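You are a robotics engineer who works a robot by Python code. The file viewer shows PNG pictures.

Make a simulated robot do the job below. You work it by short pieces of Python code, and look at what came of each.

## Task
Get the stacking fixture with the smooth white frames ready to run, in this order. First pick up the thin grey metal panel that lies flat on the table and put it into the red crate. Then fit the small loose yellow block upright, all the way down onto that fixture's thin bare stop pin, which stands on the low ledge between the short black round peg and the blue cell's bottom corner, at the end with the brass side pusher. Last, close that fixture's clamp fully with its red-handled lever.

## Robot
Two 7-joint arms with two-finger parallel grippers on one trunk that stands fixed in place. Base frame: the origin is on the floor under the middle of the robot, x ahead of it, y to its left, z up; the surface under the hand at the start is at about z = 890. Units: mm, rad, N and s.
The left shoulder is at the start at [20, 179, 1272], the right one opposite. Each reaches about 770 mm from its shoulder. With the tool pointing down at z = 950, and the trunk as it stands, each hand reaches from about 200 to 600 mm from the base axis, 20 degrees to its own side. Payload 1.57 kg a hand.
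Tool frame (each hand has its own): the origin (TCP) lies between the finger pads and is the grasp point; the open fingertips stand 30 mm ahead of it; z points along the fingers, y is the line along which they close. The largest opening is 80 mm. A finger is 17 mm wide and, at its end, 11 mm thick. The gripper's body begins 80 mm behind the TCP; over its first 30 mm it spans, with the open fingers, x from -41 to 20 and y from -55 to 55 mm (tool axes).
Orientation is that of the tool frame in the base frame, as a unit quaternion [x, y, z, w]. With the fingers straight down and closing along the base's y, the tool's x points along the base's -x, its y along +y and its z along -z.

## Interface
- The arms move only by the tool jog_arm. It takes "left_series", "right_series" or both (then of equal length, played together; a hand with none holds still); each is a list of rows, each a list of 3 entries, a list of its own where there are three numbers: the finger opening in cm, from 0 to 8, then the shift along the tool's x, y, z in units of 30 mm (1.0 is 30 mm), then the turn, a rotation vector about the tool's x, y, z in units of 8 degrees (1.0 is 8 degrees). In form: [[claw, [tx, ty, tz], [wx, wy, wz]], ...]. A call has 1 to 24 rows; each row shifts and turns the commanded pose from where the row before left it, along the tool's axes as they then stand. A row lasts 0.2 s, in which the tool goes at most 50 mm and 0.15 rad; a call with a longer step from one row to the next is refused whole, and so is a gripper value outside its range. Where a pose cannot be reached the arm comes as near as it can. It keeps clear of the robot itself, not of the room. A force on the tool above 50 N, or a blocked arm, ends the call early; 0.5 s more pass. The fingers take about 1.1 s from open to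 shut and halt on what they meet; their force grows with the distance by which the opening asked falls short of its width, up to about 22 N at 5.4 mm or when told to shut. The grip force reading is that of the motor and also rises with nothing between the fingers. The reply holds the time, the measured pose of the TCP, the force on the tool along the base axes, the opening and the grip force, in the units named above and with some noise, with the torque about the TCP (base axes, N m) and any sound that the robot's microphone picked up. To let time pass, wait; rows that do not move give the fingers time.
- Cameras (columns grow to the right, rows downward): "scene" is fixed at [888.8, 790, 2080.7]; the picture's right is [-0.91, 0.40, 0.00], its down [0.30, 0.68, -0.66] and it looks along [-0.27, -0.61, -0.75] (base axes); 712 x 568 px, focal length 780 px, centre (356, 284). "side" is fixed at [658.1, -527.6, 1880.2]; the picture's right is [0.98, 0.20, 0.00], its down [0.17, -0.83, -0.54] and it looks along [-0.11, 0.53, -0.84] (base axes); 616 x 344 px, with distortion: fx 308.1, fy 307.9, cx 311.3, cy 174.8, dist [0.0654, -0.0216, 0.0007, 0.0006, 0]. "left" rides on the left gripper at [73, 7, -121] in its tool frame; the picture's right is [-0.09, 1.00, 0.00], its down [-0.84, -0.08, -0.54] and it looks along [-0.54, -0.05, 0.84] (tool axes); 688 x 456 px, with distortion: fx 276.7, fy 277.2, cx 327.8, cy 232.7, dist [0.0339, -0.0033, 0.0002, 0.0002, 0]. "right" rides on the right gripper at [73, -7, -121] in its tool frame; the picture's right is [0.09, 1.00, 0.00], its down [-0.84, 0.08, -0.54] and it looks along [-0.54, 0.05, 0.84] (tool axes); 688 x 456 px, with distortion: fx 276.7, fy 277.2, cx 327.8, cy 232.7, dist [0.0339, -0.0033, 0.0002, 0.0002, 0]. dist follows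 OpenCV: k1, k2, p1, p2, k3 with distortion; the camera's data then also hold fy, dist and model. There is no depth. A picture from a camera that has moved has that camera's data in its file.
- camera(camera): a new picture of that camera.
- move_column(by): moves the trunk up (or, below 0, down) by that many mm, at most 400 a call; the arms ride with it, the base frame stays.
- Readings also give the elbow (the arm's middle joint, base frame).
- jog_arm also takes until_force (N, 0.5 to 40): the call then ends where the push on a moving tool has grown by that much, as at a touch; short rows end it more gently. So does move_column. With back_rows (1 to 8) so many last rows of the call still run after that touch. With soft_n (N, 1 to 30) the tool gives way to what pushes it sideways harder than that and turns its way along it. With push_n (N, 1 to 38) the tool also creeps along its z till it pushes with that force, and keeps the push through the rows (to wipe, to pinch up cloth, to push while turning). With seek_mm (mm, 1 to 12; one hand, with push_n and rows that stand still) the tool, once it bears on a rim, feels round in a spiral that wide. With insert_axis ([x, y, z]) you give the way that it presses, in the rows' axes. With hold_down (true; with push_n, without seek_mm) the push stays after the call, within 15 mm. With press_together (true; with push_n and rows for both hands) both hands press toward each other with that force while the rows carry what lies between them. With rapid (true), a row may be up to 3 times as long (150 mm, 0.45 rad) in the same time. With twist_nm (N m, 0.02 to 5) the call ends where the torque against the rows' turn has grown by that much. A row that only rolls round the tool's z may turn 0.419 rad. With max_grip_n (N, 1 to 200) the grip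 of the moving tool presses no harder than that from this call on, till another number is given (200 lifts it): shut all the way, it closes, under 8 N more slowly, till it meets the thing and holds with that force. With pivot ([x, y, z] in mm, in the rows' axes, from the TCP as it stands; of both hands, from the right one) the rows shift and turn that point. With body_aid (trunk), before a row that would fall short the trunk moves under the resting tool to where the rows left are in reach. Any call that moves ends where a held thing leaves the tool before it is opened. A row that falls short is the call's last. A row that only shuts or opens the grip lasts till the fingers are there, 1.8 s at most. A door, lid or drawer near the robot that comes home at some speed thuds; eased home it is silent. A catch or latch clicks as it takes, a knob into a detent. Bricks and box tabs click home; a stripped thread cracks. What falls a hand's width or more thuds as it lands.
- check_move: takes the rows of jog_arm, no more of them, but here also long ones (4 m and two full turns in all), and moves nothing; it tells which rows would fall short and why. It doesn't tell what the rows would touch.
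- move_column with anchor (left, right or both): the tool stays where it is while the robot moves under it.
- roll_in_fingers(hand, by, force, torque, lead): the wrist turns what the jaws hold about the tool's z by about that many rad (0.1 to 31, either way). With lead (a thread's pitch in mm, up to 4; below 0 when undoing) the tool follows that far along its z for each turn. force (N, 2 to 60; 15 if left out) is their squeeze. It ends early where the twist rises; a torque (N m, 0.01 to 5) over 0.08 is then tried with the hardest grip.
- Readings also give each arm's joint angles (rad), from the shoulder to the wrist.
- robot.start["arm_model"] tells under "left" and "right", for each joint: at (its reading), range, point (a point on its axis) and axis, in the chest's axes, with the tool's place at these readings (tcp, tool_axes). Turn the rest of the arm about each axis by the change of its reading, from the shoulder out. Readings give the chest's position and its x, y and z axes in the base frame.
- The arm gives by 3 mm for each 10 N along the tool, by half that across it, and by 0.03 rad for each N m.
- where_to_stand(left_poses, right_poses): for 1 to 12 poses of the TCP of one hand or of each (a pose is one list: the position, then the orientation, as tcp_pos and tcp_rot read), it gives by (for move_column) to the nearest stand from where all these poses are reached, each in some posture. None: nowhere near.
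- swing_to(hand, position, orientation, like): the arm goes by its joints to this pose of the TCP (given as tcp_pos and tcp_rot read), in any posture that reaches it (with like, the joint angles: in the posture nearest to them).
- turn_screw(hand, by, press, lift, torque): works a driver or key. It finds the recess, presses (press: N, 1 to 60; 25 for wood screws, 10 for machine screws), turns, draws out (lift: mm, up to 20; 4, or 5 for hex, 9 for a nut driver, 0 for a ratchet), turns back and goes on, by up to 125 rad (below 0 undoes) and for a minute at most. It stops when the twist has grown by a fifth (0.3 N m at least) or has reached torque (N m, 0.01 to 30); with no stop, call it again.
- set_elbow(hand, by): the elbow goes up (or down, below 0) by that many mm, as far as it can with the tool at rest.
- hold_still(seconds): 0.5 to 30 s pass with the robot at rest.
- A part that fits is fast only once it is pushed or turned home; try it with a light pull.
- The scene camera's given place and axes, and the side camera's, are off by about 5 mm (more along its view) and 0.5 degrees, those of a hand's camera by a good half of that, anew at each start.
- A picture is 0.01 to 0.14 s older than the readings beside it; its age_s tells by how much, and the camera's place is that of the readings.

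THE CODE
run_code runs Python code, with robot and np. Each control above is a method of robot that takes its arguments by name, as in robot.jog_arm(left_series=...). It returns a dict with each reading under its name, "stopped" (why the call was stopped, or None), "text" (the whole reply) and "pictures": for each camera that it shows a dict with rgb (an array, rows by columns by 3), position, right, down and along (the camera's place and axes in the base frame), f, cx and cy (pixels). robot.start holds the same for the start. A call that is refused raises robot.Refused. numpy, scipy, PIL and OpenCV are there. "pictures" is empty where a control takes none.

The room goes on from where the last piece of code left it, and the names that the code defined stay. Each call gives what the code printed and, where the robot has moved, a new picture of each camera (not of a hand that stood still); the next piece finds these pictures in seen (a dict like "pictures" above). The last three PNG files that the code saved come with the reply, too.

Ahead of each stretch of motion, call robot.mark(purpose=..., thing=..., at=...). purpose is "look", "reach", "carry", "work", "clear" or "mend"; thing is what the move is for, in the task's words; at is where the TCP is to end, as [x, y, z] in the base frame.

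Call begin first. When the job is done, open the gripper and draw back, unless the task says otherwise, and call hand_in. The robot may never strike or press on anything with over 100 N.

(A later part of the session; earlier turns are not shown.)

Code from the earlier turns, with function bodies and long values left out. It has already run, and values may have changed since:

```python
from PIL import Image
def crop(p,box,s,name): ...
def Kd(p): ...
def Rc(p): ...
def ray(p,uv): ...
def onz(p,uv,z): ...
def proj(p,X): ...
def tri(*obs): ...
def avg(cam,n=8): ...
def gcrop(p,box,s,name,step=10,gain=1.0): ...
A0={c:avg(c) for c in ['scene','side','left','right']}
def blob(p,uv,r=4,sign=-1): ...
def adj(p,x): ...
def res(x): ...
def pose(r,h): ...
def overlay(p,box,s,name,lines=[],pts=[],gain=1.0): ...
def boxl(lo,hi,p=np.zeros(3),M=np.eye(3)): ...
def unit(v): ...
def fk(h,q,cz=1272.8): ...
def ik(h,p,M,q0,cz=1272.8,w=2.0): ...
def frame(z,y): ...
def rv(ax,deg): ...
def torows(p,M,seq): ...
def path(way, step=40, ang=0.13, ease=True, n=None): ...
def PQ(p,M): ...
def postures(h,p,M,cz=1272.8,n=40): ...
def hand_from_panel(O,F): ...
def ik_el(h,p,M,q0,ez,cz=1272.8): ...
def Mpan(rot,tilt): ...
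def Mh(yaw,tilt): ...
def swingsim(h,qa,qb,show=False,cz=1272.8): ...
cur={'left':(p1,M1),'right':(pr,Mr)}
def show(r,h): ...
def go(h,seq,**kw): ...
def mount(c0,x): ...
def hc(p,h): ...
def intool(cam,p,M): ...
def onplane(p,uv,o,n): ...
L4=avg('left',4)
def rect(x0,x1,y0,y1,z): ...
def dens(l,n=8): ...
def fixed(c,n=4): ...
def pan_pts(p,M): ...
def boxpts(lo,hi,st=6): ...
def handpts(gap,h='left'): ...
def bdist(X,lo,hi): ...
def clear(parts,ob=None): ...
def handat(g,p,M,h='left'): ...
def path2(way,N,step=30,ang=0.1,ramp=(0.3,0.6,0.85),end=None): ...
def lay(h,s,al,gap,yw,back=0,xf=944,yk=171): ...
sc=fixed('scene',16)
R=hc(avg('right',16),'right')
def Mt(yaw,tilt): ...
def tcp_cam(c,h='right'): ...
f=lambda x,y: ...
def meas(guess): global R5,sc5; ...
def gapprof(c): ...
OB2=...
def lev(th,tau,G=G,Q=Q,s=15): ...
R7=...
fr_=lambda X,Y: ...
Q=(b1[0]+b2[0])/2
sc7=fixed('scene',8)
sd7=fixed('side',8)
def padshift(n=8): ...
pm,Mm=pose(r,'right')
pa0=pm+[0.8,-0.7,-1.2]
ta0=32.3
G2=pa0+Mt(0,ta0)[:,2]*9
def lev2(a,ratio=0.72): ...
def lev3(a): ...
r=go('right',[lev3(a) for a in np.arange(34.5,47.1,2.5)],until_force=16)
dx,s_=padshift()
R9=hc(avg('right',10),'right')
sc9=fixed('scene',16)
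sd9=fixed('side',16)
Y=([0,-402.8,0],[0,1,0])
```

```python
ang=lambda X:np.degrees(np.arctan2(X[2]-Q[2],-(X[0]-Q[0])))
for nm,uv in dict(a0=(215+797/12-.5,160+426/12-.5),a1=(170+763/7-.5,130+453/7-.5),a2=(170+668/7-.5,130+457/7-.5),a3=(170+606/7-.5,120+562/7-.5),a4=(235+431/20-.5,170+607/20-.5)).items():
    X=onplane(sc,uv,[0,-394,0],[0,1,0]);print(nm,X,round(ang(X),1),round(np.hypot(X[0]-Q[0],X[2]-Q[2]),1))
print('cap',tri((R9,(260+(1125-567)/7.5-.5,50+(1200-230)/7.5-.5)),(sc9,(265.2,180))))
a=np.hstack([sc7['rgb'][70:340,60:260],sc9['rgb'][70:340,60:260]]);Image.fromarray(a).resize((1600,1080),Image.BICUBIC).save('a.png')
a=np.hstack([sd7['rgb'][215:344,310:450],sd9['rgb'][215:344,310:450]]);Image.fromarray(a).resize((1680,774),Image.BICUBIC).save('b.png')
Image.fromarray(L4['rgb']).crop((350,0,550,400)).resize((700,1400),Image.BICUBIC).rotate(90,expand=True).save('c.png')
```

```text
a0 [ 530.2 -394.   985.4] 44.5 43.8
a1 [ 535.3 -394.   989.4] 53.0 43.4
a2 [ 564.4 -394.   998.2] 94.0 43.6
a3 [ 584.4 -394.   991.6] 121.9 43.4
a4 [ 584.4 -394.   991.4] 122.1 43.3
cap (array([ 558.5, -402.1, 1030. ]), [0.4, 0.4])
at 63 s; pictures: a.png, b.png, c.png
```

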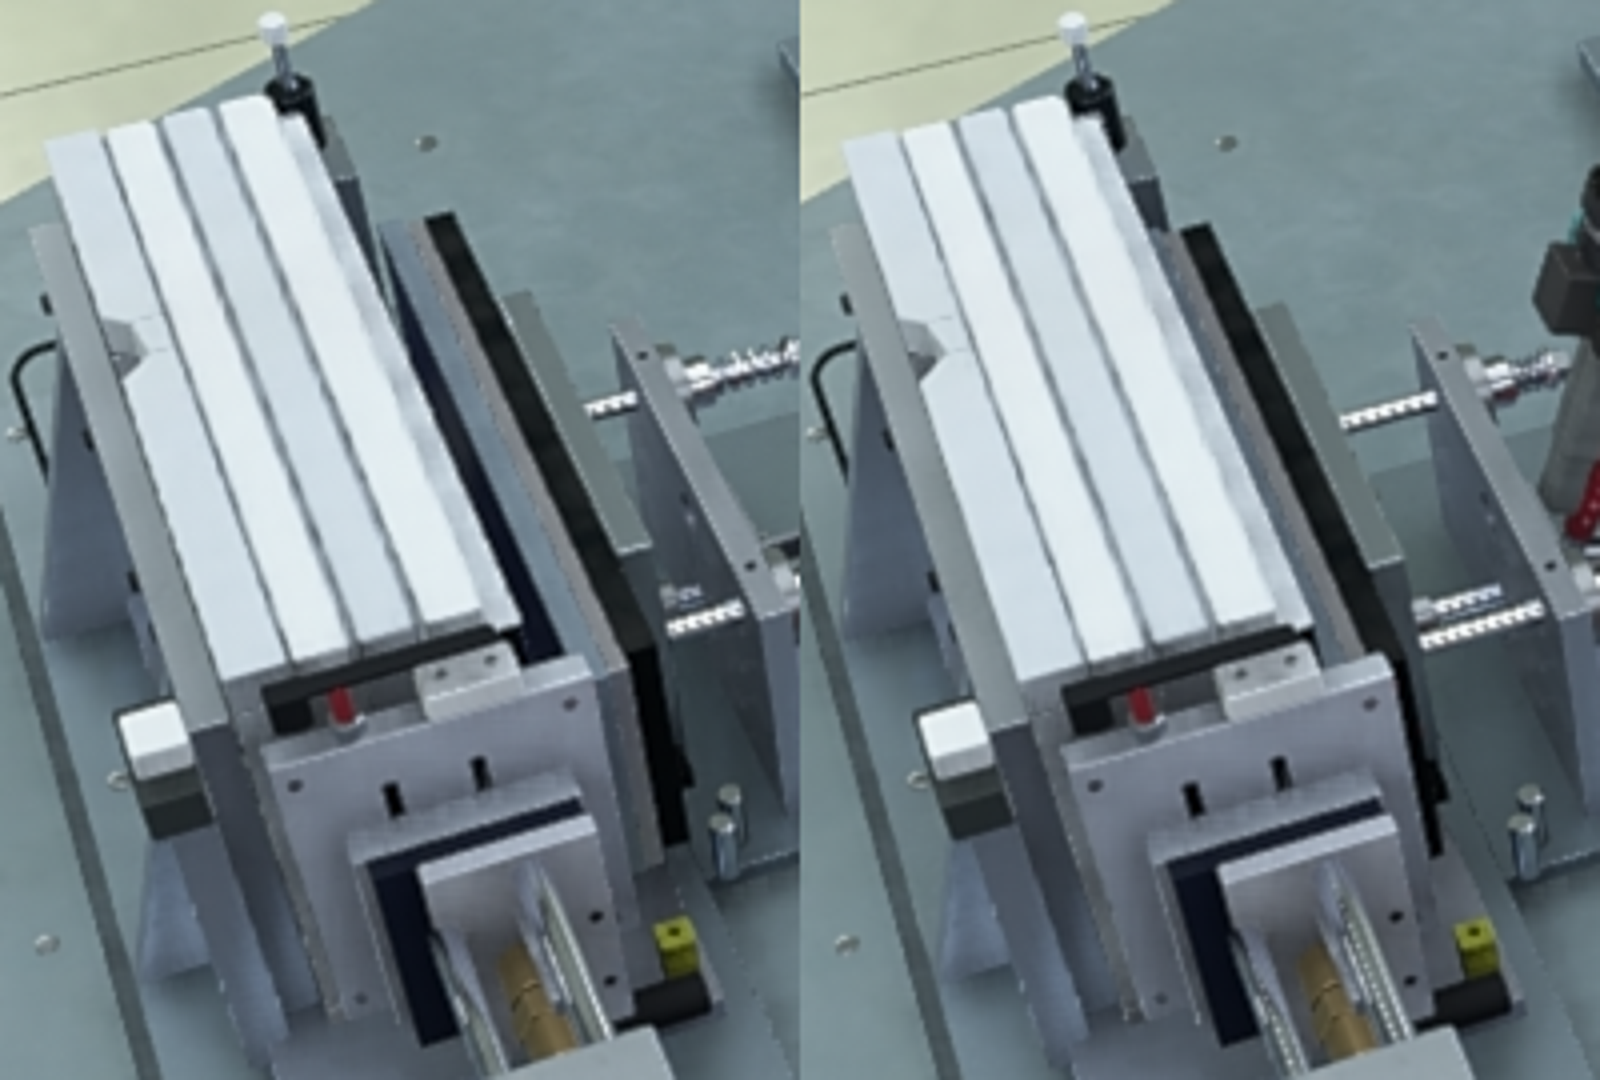

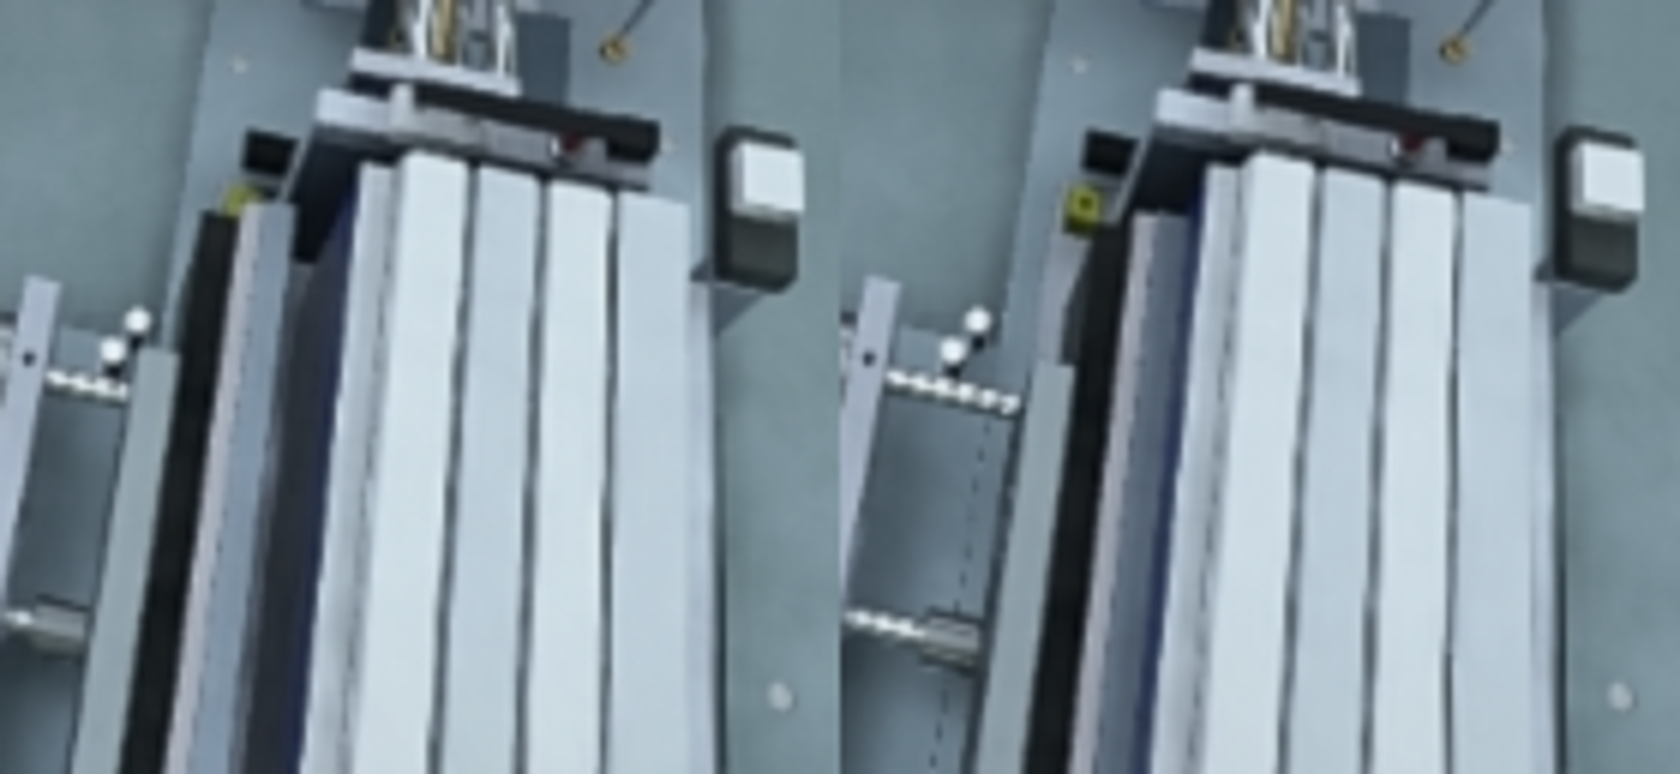

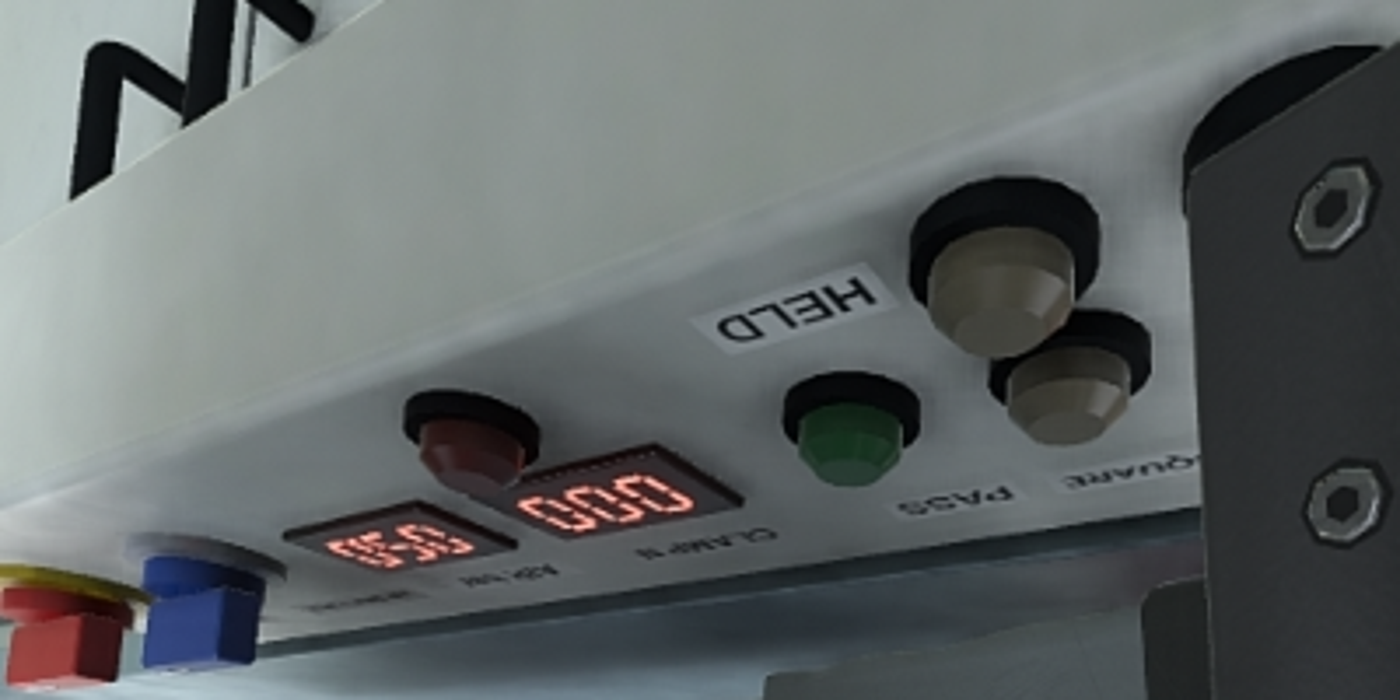

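```python
def tipat(x,z,t): M=Mt(0,t);return (0,np.array([x,-402.8,z])-30*M[:,2],M)
p0,M0=cur['right']
sq=path([(0,p0,M0),tipat(583,1045,65),tipat(558,1055,54),tipat(535,1042,39),tipat(535,1025,28)],step=22,ang=0.12)
hA,hB=np.array([558.5,-402.5,1030]),np.array([588,-402.5,978.3])
def hd(X):
    u=unit(hB-hA);t=(X-hA)@u;rad=np.linalg.norm(X-hA-np.outer(t,u),axis=1)-9.7;ax=np.maximum(-t,t-60)
    return (np.hypot(np.clip(rad,0,None),np.clip(ax,0,None))+np.minimum(np.maximum(rad,ax),0)).min()
cl=[round(min(hd(X) for X in handat(0,p,M,'right').values()),1) for g,p,M in sq];print(cl,min(clear(handat(0,p,M,'right'),OB2)[0] for g,p,M in sq))
push=[tipat(x,1025,28) for x in (540,544,547,549,551,553,555,557,559,561,563,565,567,569)]
ck=robot.check_move(right_series=torows(p0,M0,sq+push[::3]))['text'];print(ck)
if min(cl)>3 and 'every row' in ck:
    robot.mark(purpose='mend',thing='red-handled lever',at=push[5][1].tolist())
    r=go('right',sq)
    r=go('right',push,until_force=28)
    dx,s_=padshift();print('pad',dx);gcrop(s_,(235,160,305,230),17,'a.png',10,0.6);crop(s_,(470,270,620,420),5,'b.png')
```

```text
[np.float64(9.2), np.float64(11.9), np.float64(11.9), np.float64(22.3), np.float64(23.8), np.float64(21.4), np.float64(16.3), np.float64(13.3)] (12.5, 'f+', 'vplate')
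every row is in reach
t 64.8 stopped None
  tcp_pos [508.7, -401.8, 1039.7]
  tcp_rot [0.002, 0.858, 0.001, 0.514]
  contact_force [0.3, 1.2, 0.8]
  wrist_torque [0.02, 0.02, -0.03]
  finger_gap 0.0
  gripper_force 15.4
  joint angles [0.588, 1.4, -0.93, 1.766, 0.398, -0.374, 1.1]
  elbow [73.9, -462.6, 1219.5]
  chest [0.5, -1.4, 1272.5]
  > right joints allow a turn about the tool's z of: [5.585, -4.887]
  err [0.2 1.  0.6] [ 0.2  0.2 -0.1]
t 67.9 stopped stopped in row 13 (right hand): the force on the tool changed by as much as was asked; the commanded pose now lies on the row's line, as far along as the tool got
  tcp_pos [526.7, -401.8, 1041.3]
  tcp_rot [0.002, 0.86, -0.001, 0.511]
  contact_force [-8.9, 0.8, 5.2]
  wrist_torque [0.0, -0.01, 0.0]
  finger_gap 0.0
  gripper_force 15.4
  joint angles [0.679, 1.34, -0.972, 1.691, 0.525, -0.389, 0.948]
  elbow [90.9, -457.3, 1211.4]
  chest [-1.4, 0.4, 1273.5]
  > right joints allow a turn about the tool's z of: [5.411, -5.061]
  > stopped in row 13 (right hand): the force on the tool changed by as much as was asked; the commanded pose now lies on the row's line, as far along as the tool got
  err [-15.8   1.    2.2] [ 0.   0.6 -0.3]
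pad 23.25
at 68 s; pictures: scene, right, side, a.png, b.png
```

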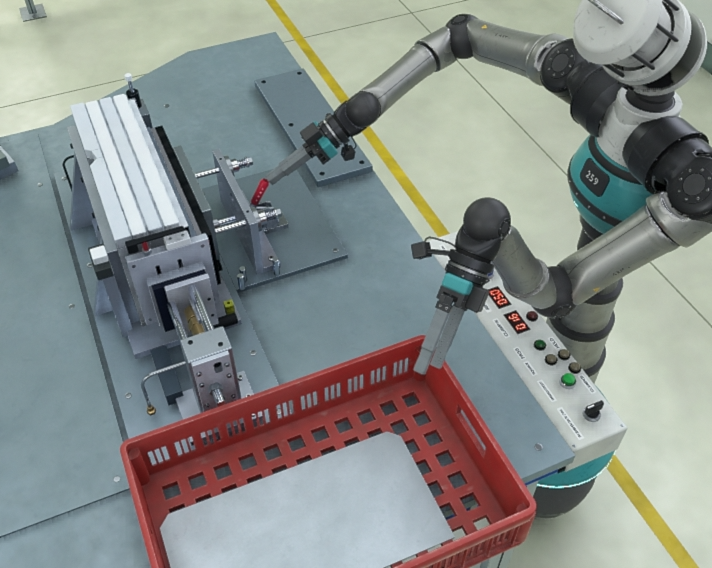

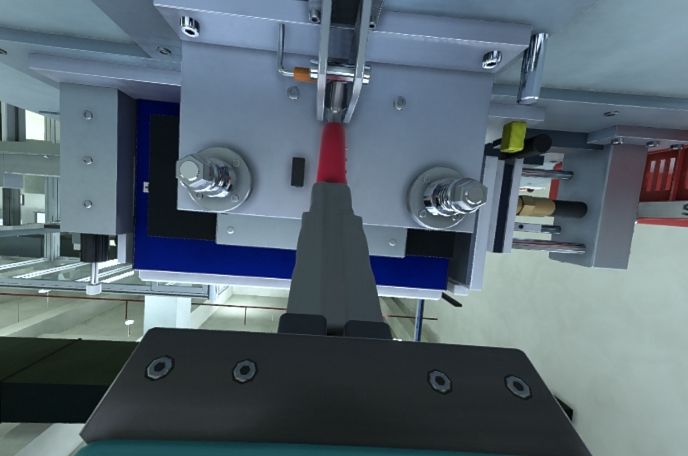

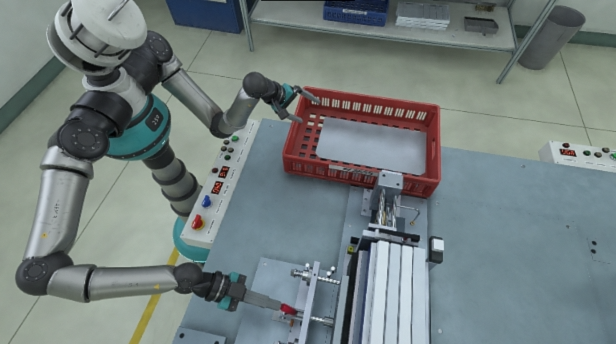

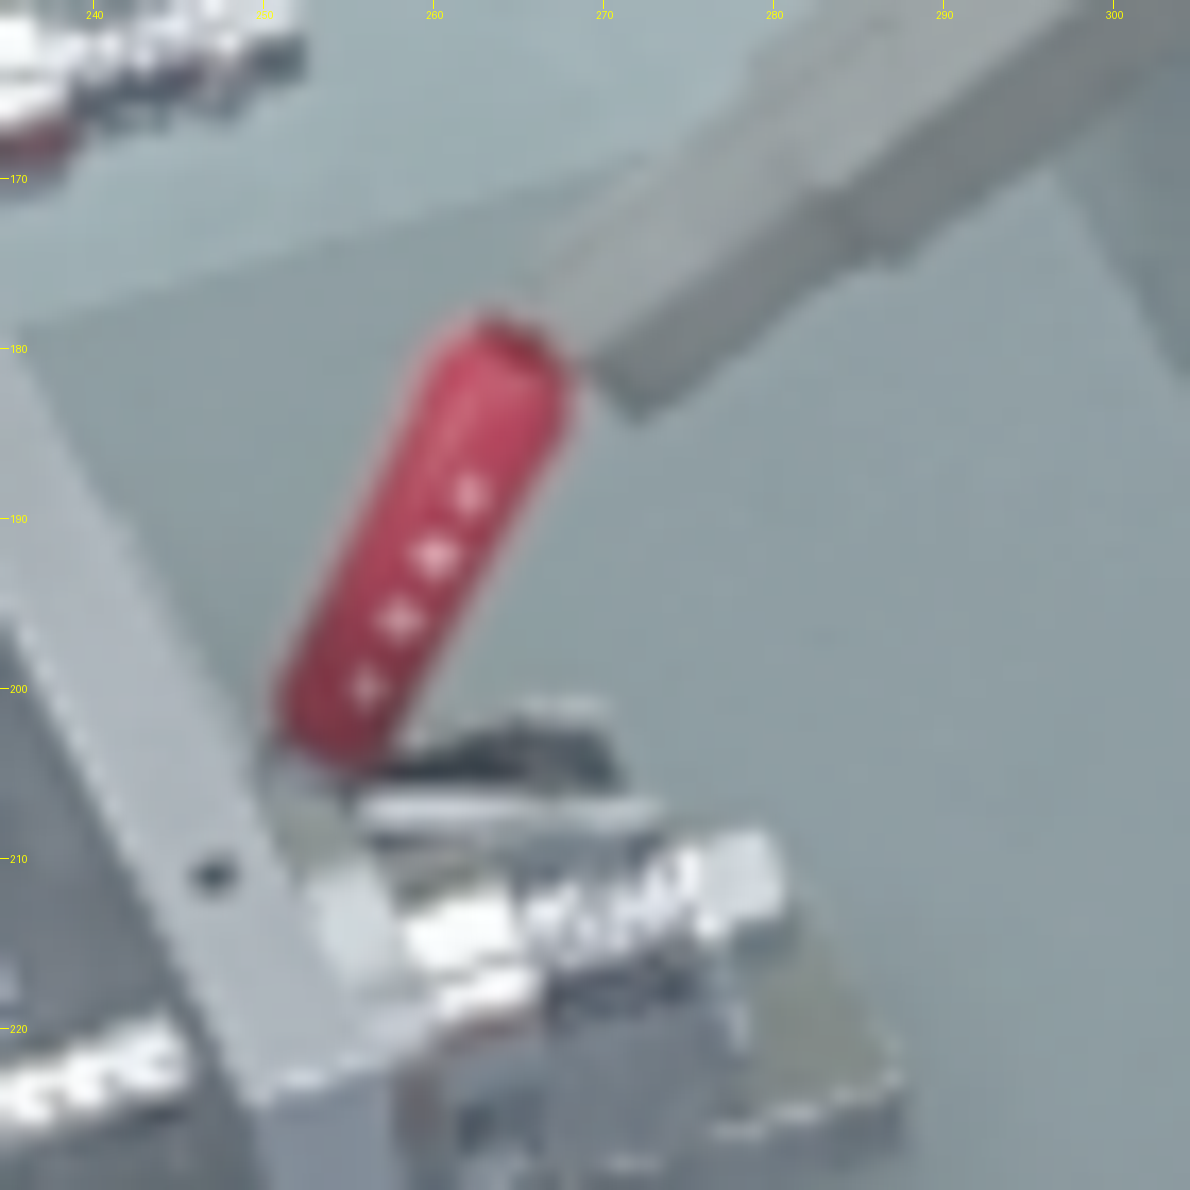

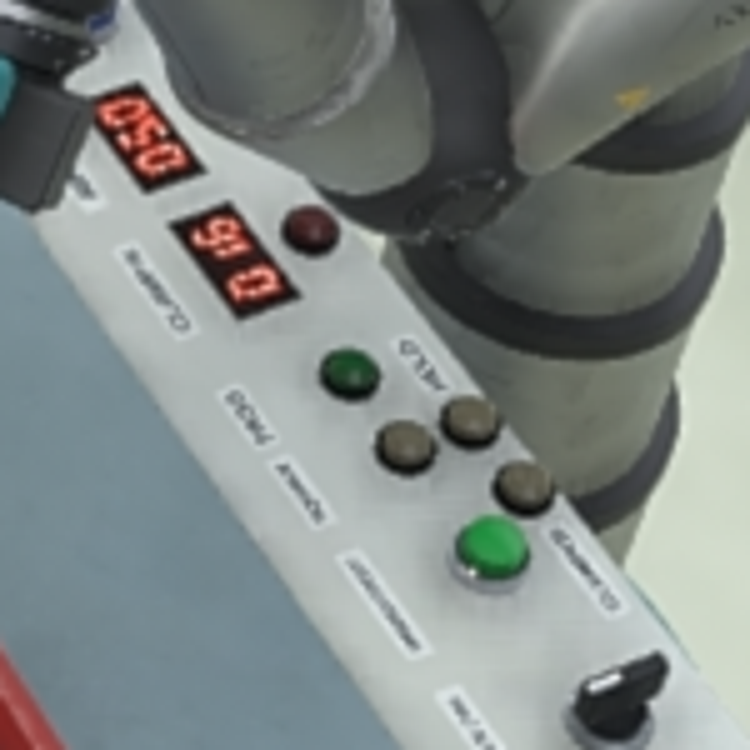

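```python
p0,M0=cur['right'];pe_=np.array([440,-395,1100.])
robot.mark(purpose='clear',thing='red-handled lever',at=pe_.tolist())
r=go('right',[(g,p0+(pe_-p0)*s,M0) for g,s in [(0,.1),(2,.32),(5,.58),(8,.8),(8,.94),(8,1)]])
dx,s_=padshift(12);print('pad',dx,'lever',ang(onplane(sc,blob(s_,(256.05,199.85),1.6,1),[0,-394,0],[0,1,0]))-44.5,'block',blob(s_,(228.1,302.4),2.3))
d=np.abs(s_['rgb'].astype(int)-A0['scene']['rgb'].astype(int)).max(2)
Image.fromarray(np.clip(d*4,0,255).astype(np.uint8)).resize((1424,1136)).save('a.png')
sdE=fixed('side',8);d=np.abs(sdE['rgb'].astype(int)-A0['side']['rgb'].astype(int)).max(2)
Image.fromarray(np.clip(d*4,0,255).astype(np.uint8)).resize((1232,688)).save('b.png')
crop(s_,(150,130,340,350),5,'c.png')
```

```text
t 69.5 stopped None
  tcp_pos [440.1, -396.9, 1098.1]
  tcp_rot [0.001, 0.858, 0.001, 0.514]
  contact_force [0.2, 0.4, -0.2]
  wrist_torque [-0.01, -0.01, 0.0]
  finger_gap 80.0
  gripper_force 0.0
  joint angles [0.565, 1.749, -0.958, 2.094, 0.253, -0.379, 1.442]
  elbow [16.2, -471.3, 1301.8]
  chest [-0.1, 0.6, 1273.1]
  > right joints allow a turn about the tool's z of: [1.745, -6.283]
  err [ 0.1 -1.9 -1.9] [ 0.1 -0.4  0.2]
pad 23.25 lever 77.54249986002822 block (np.float64(228.02753303964758), np.float64(302.47824889867843))
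at 70 s; pictures: scene, right, side, a.png, b.png, c.png
```

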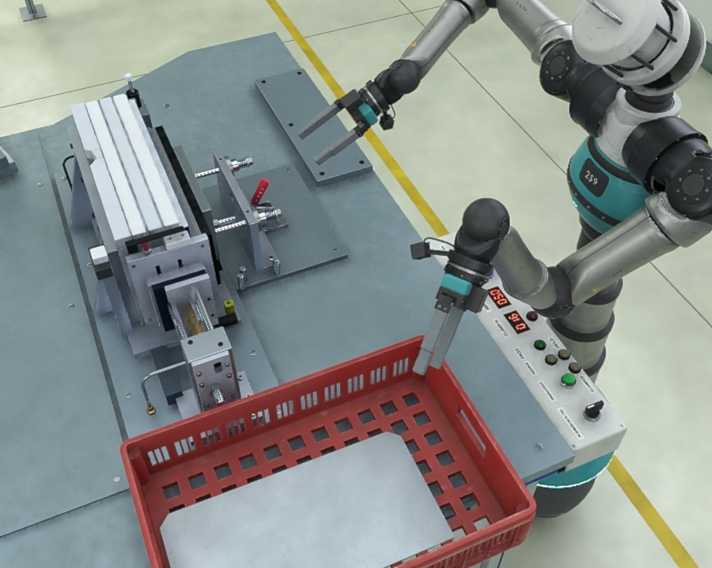

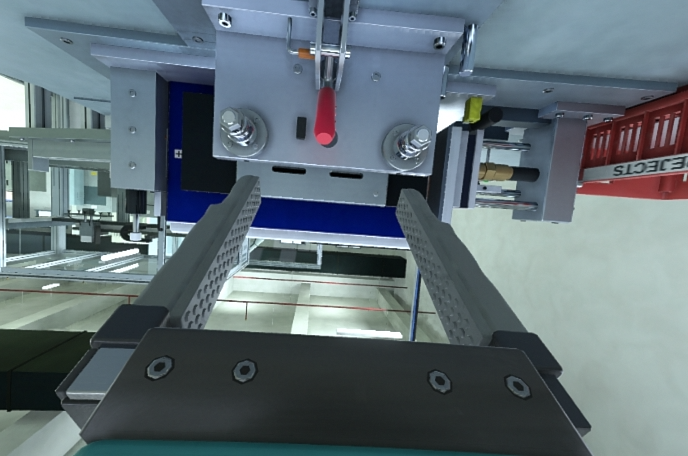

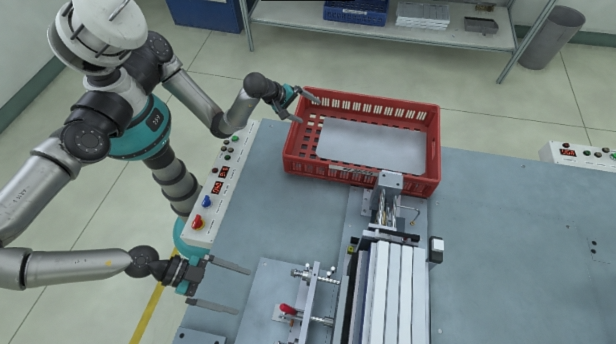

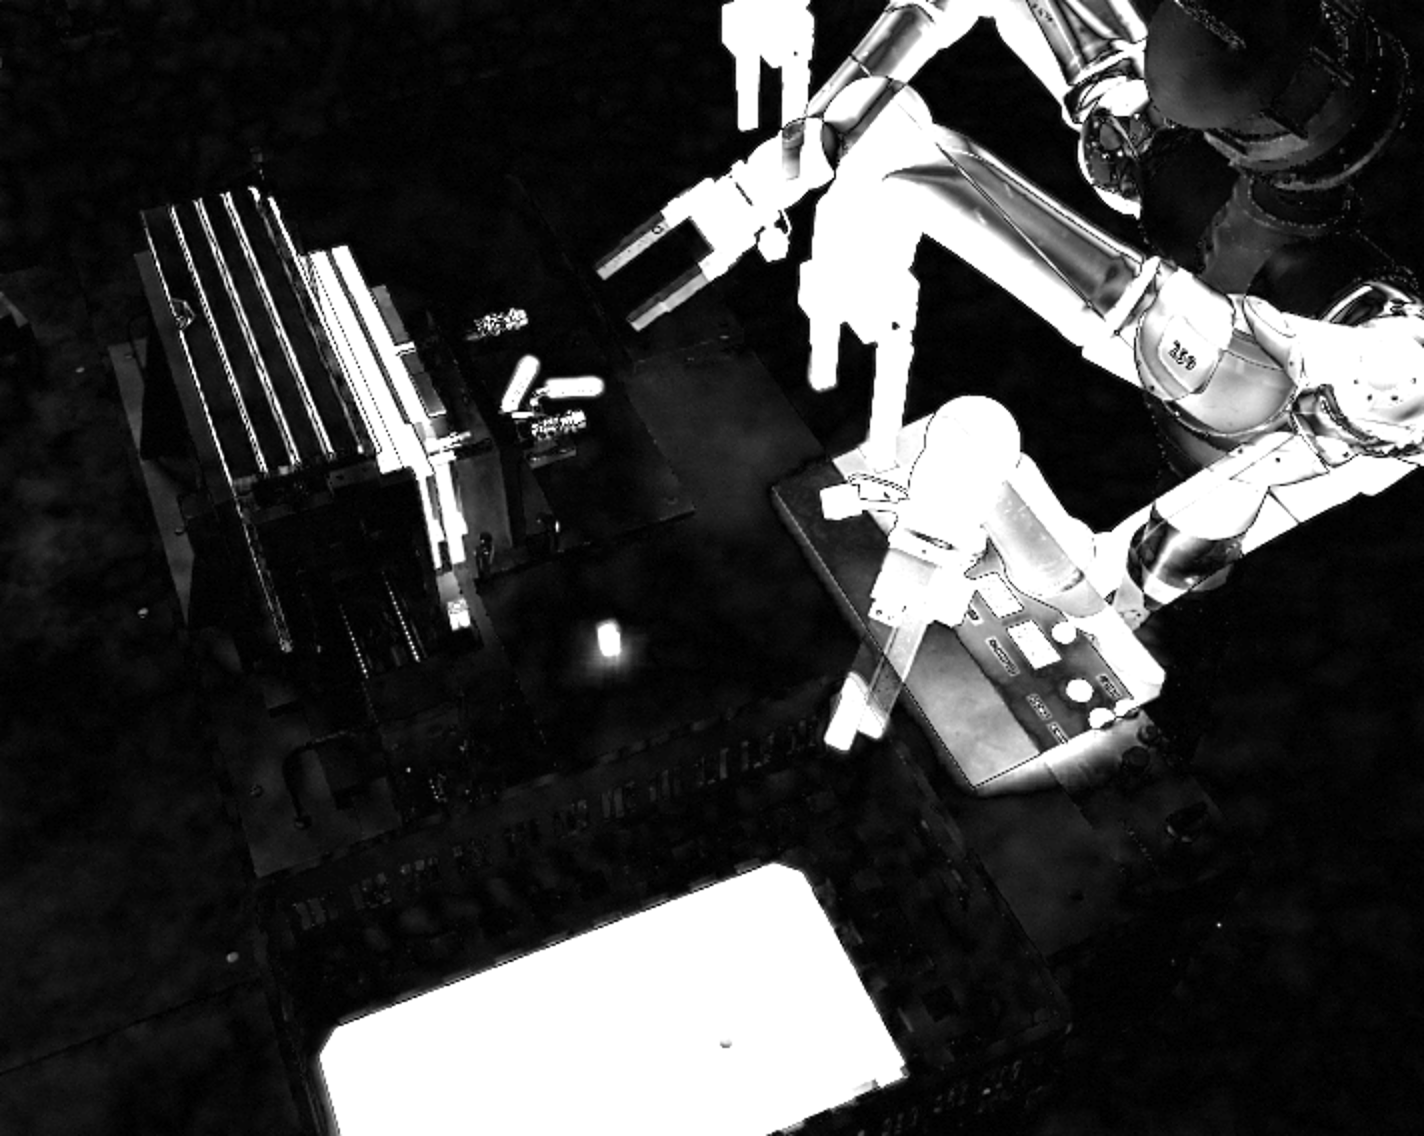

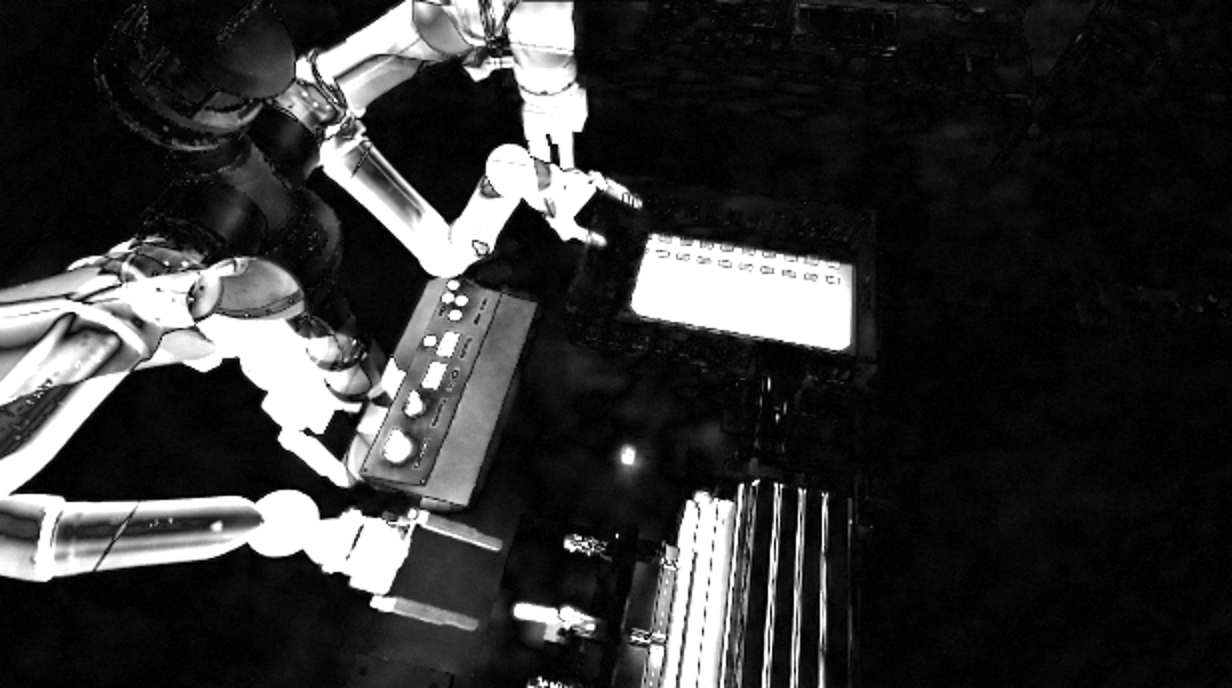

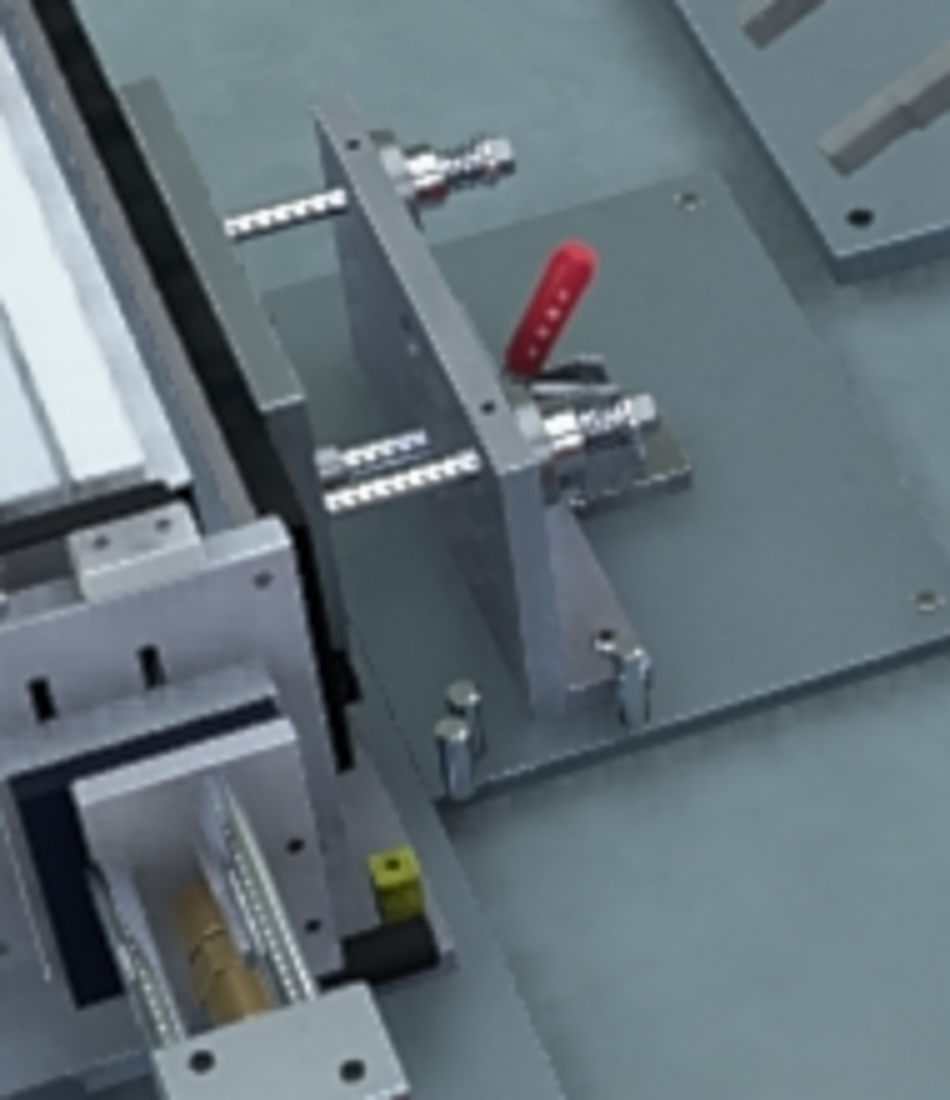

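Request:
hand_in()

```text
Handed in.
```

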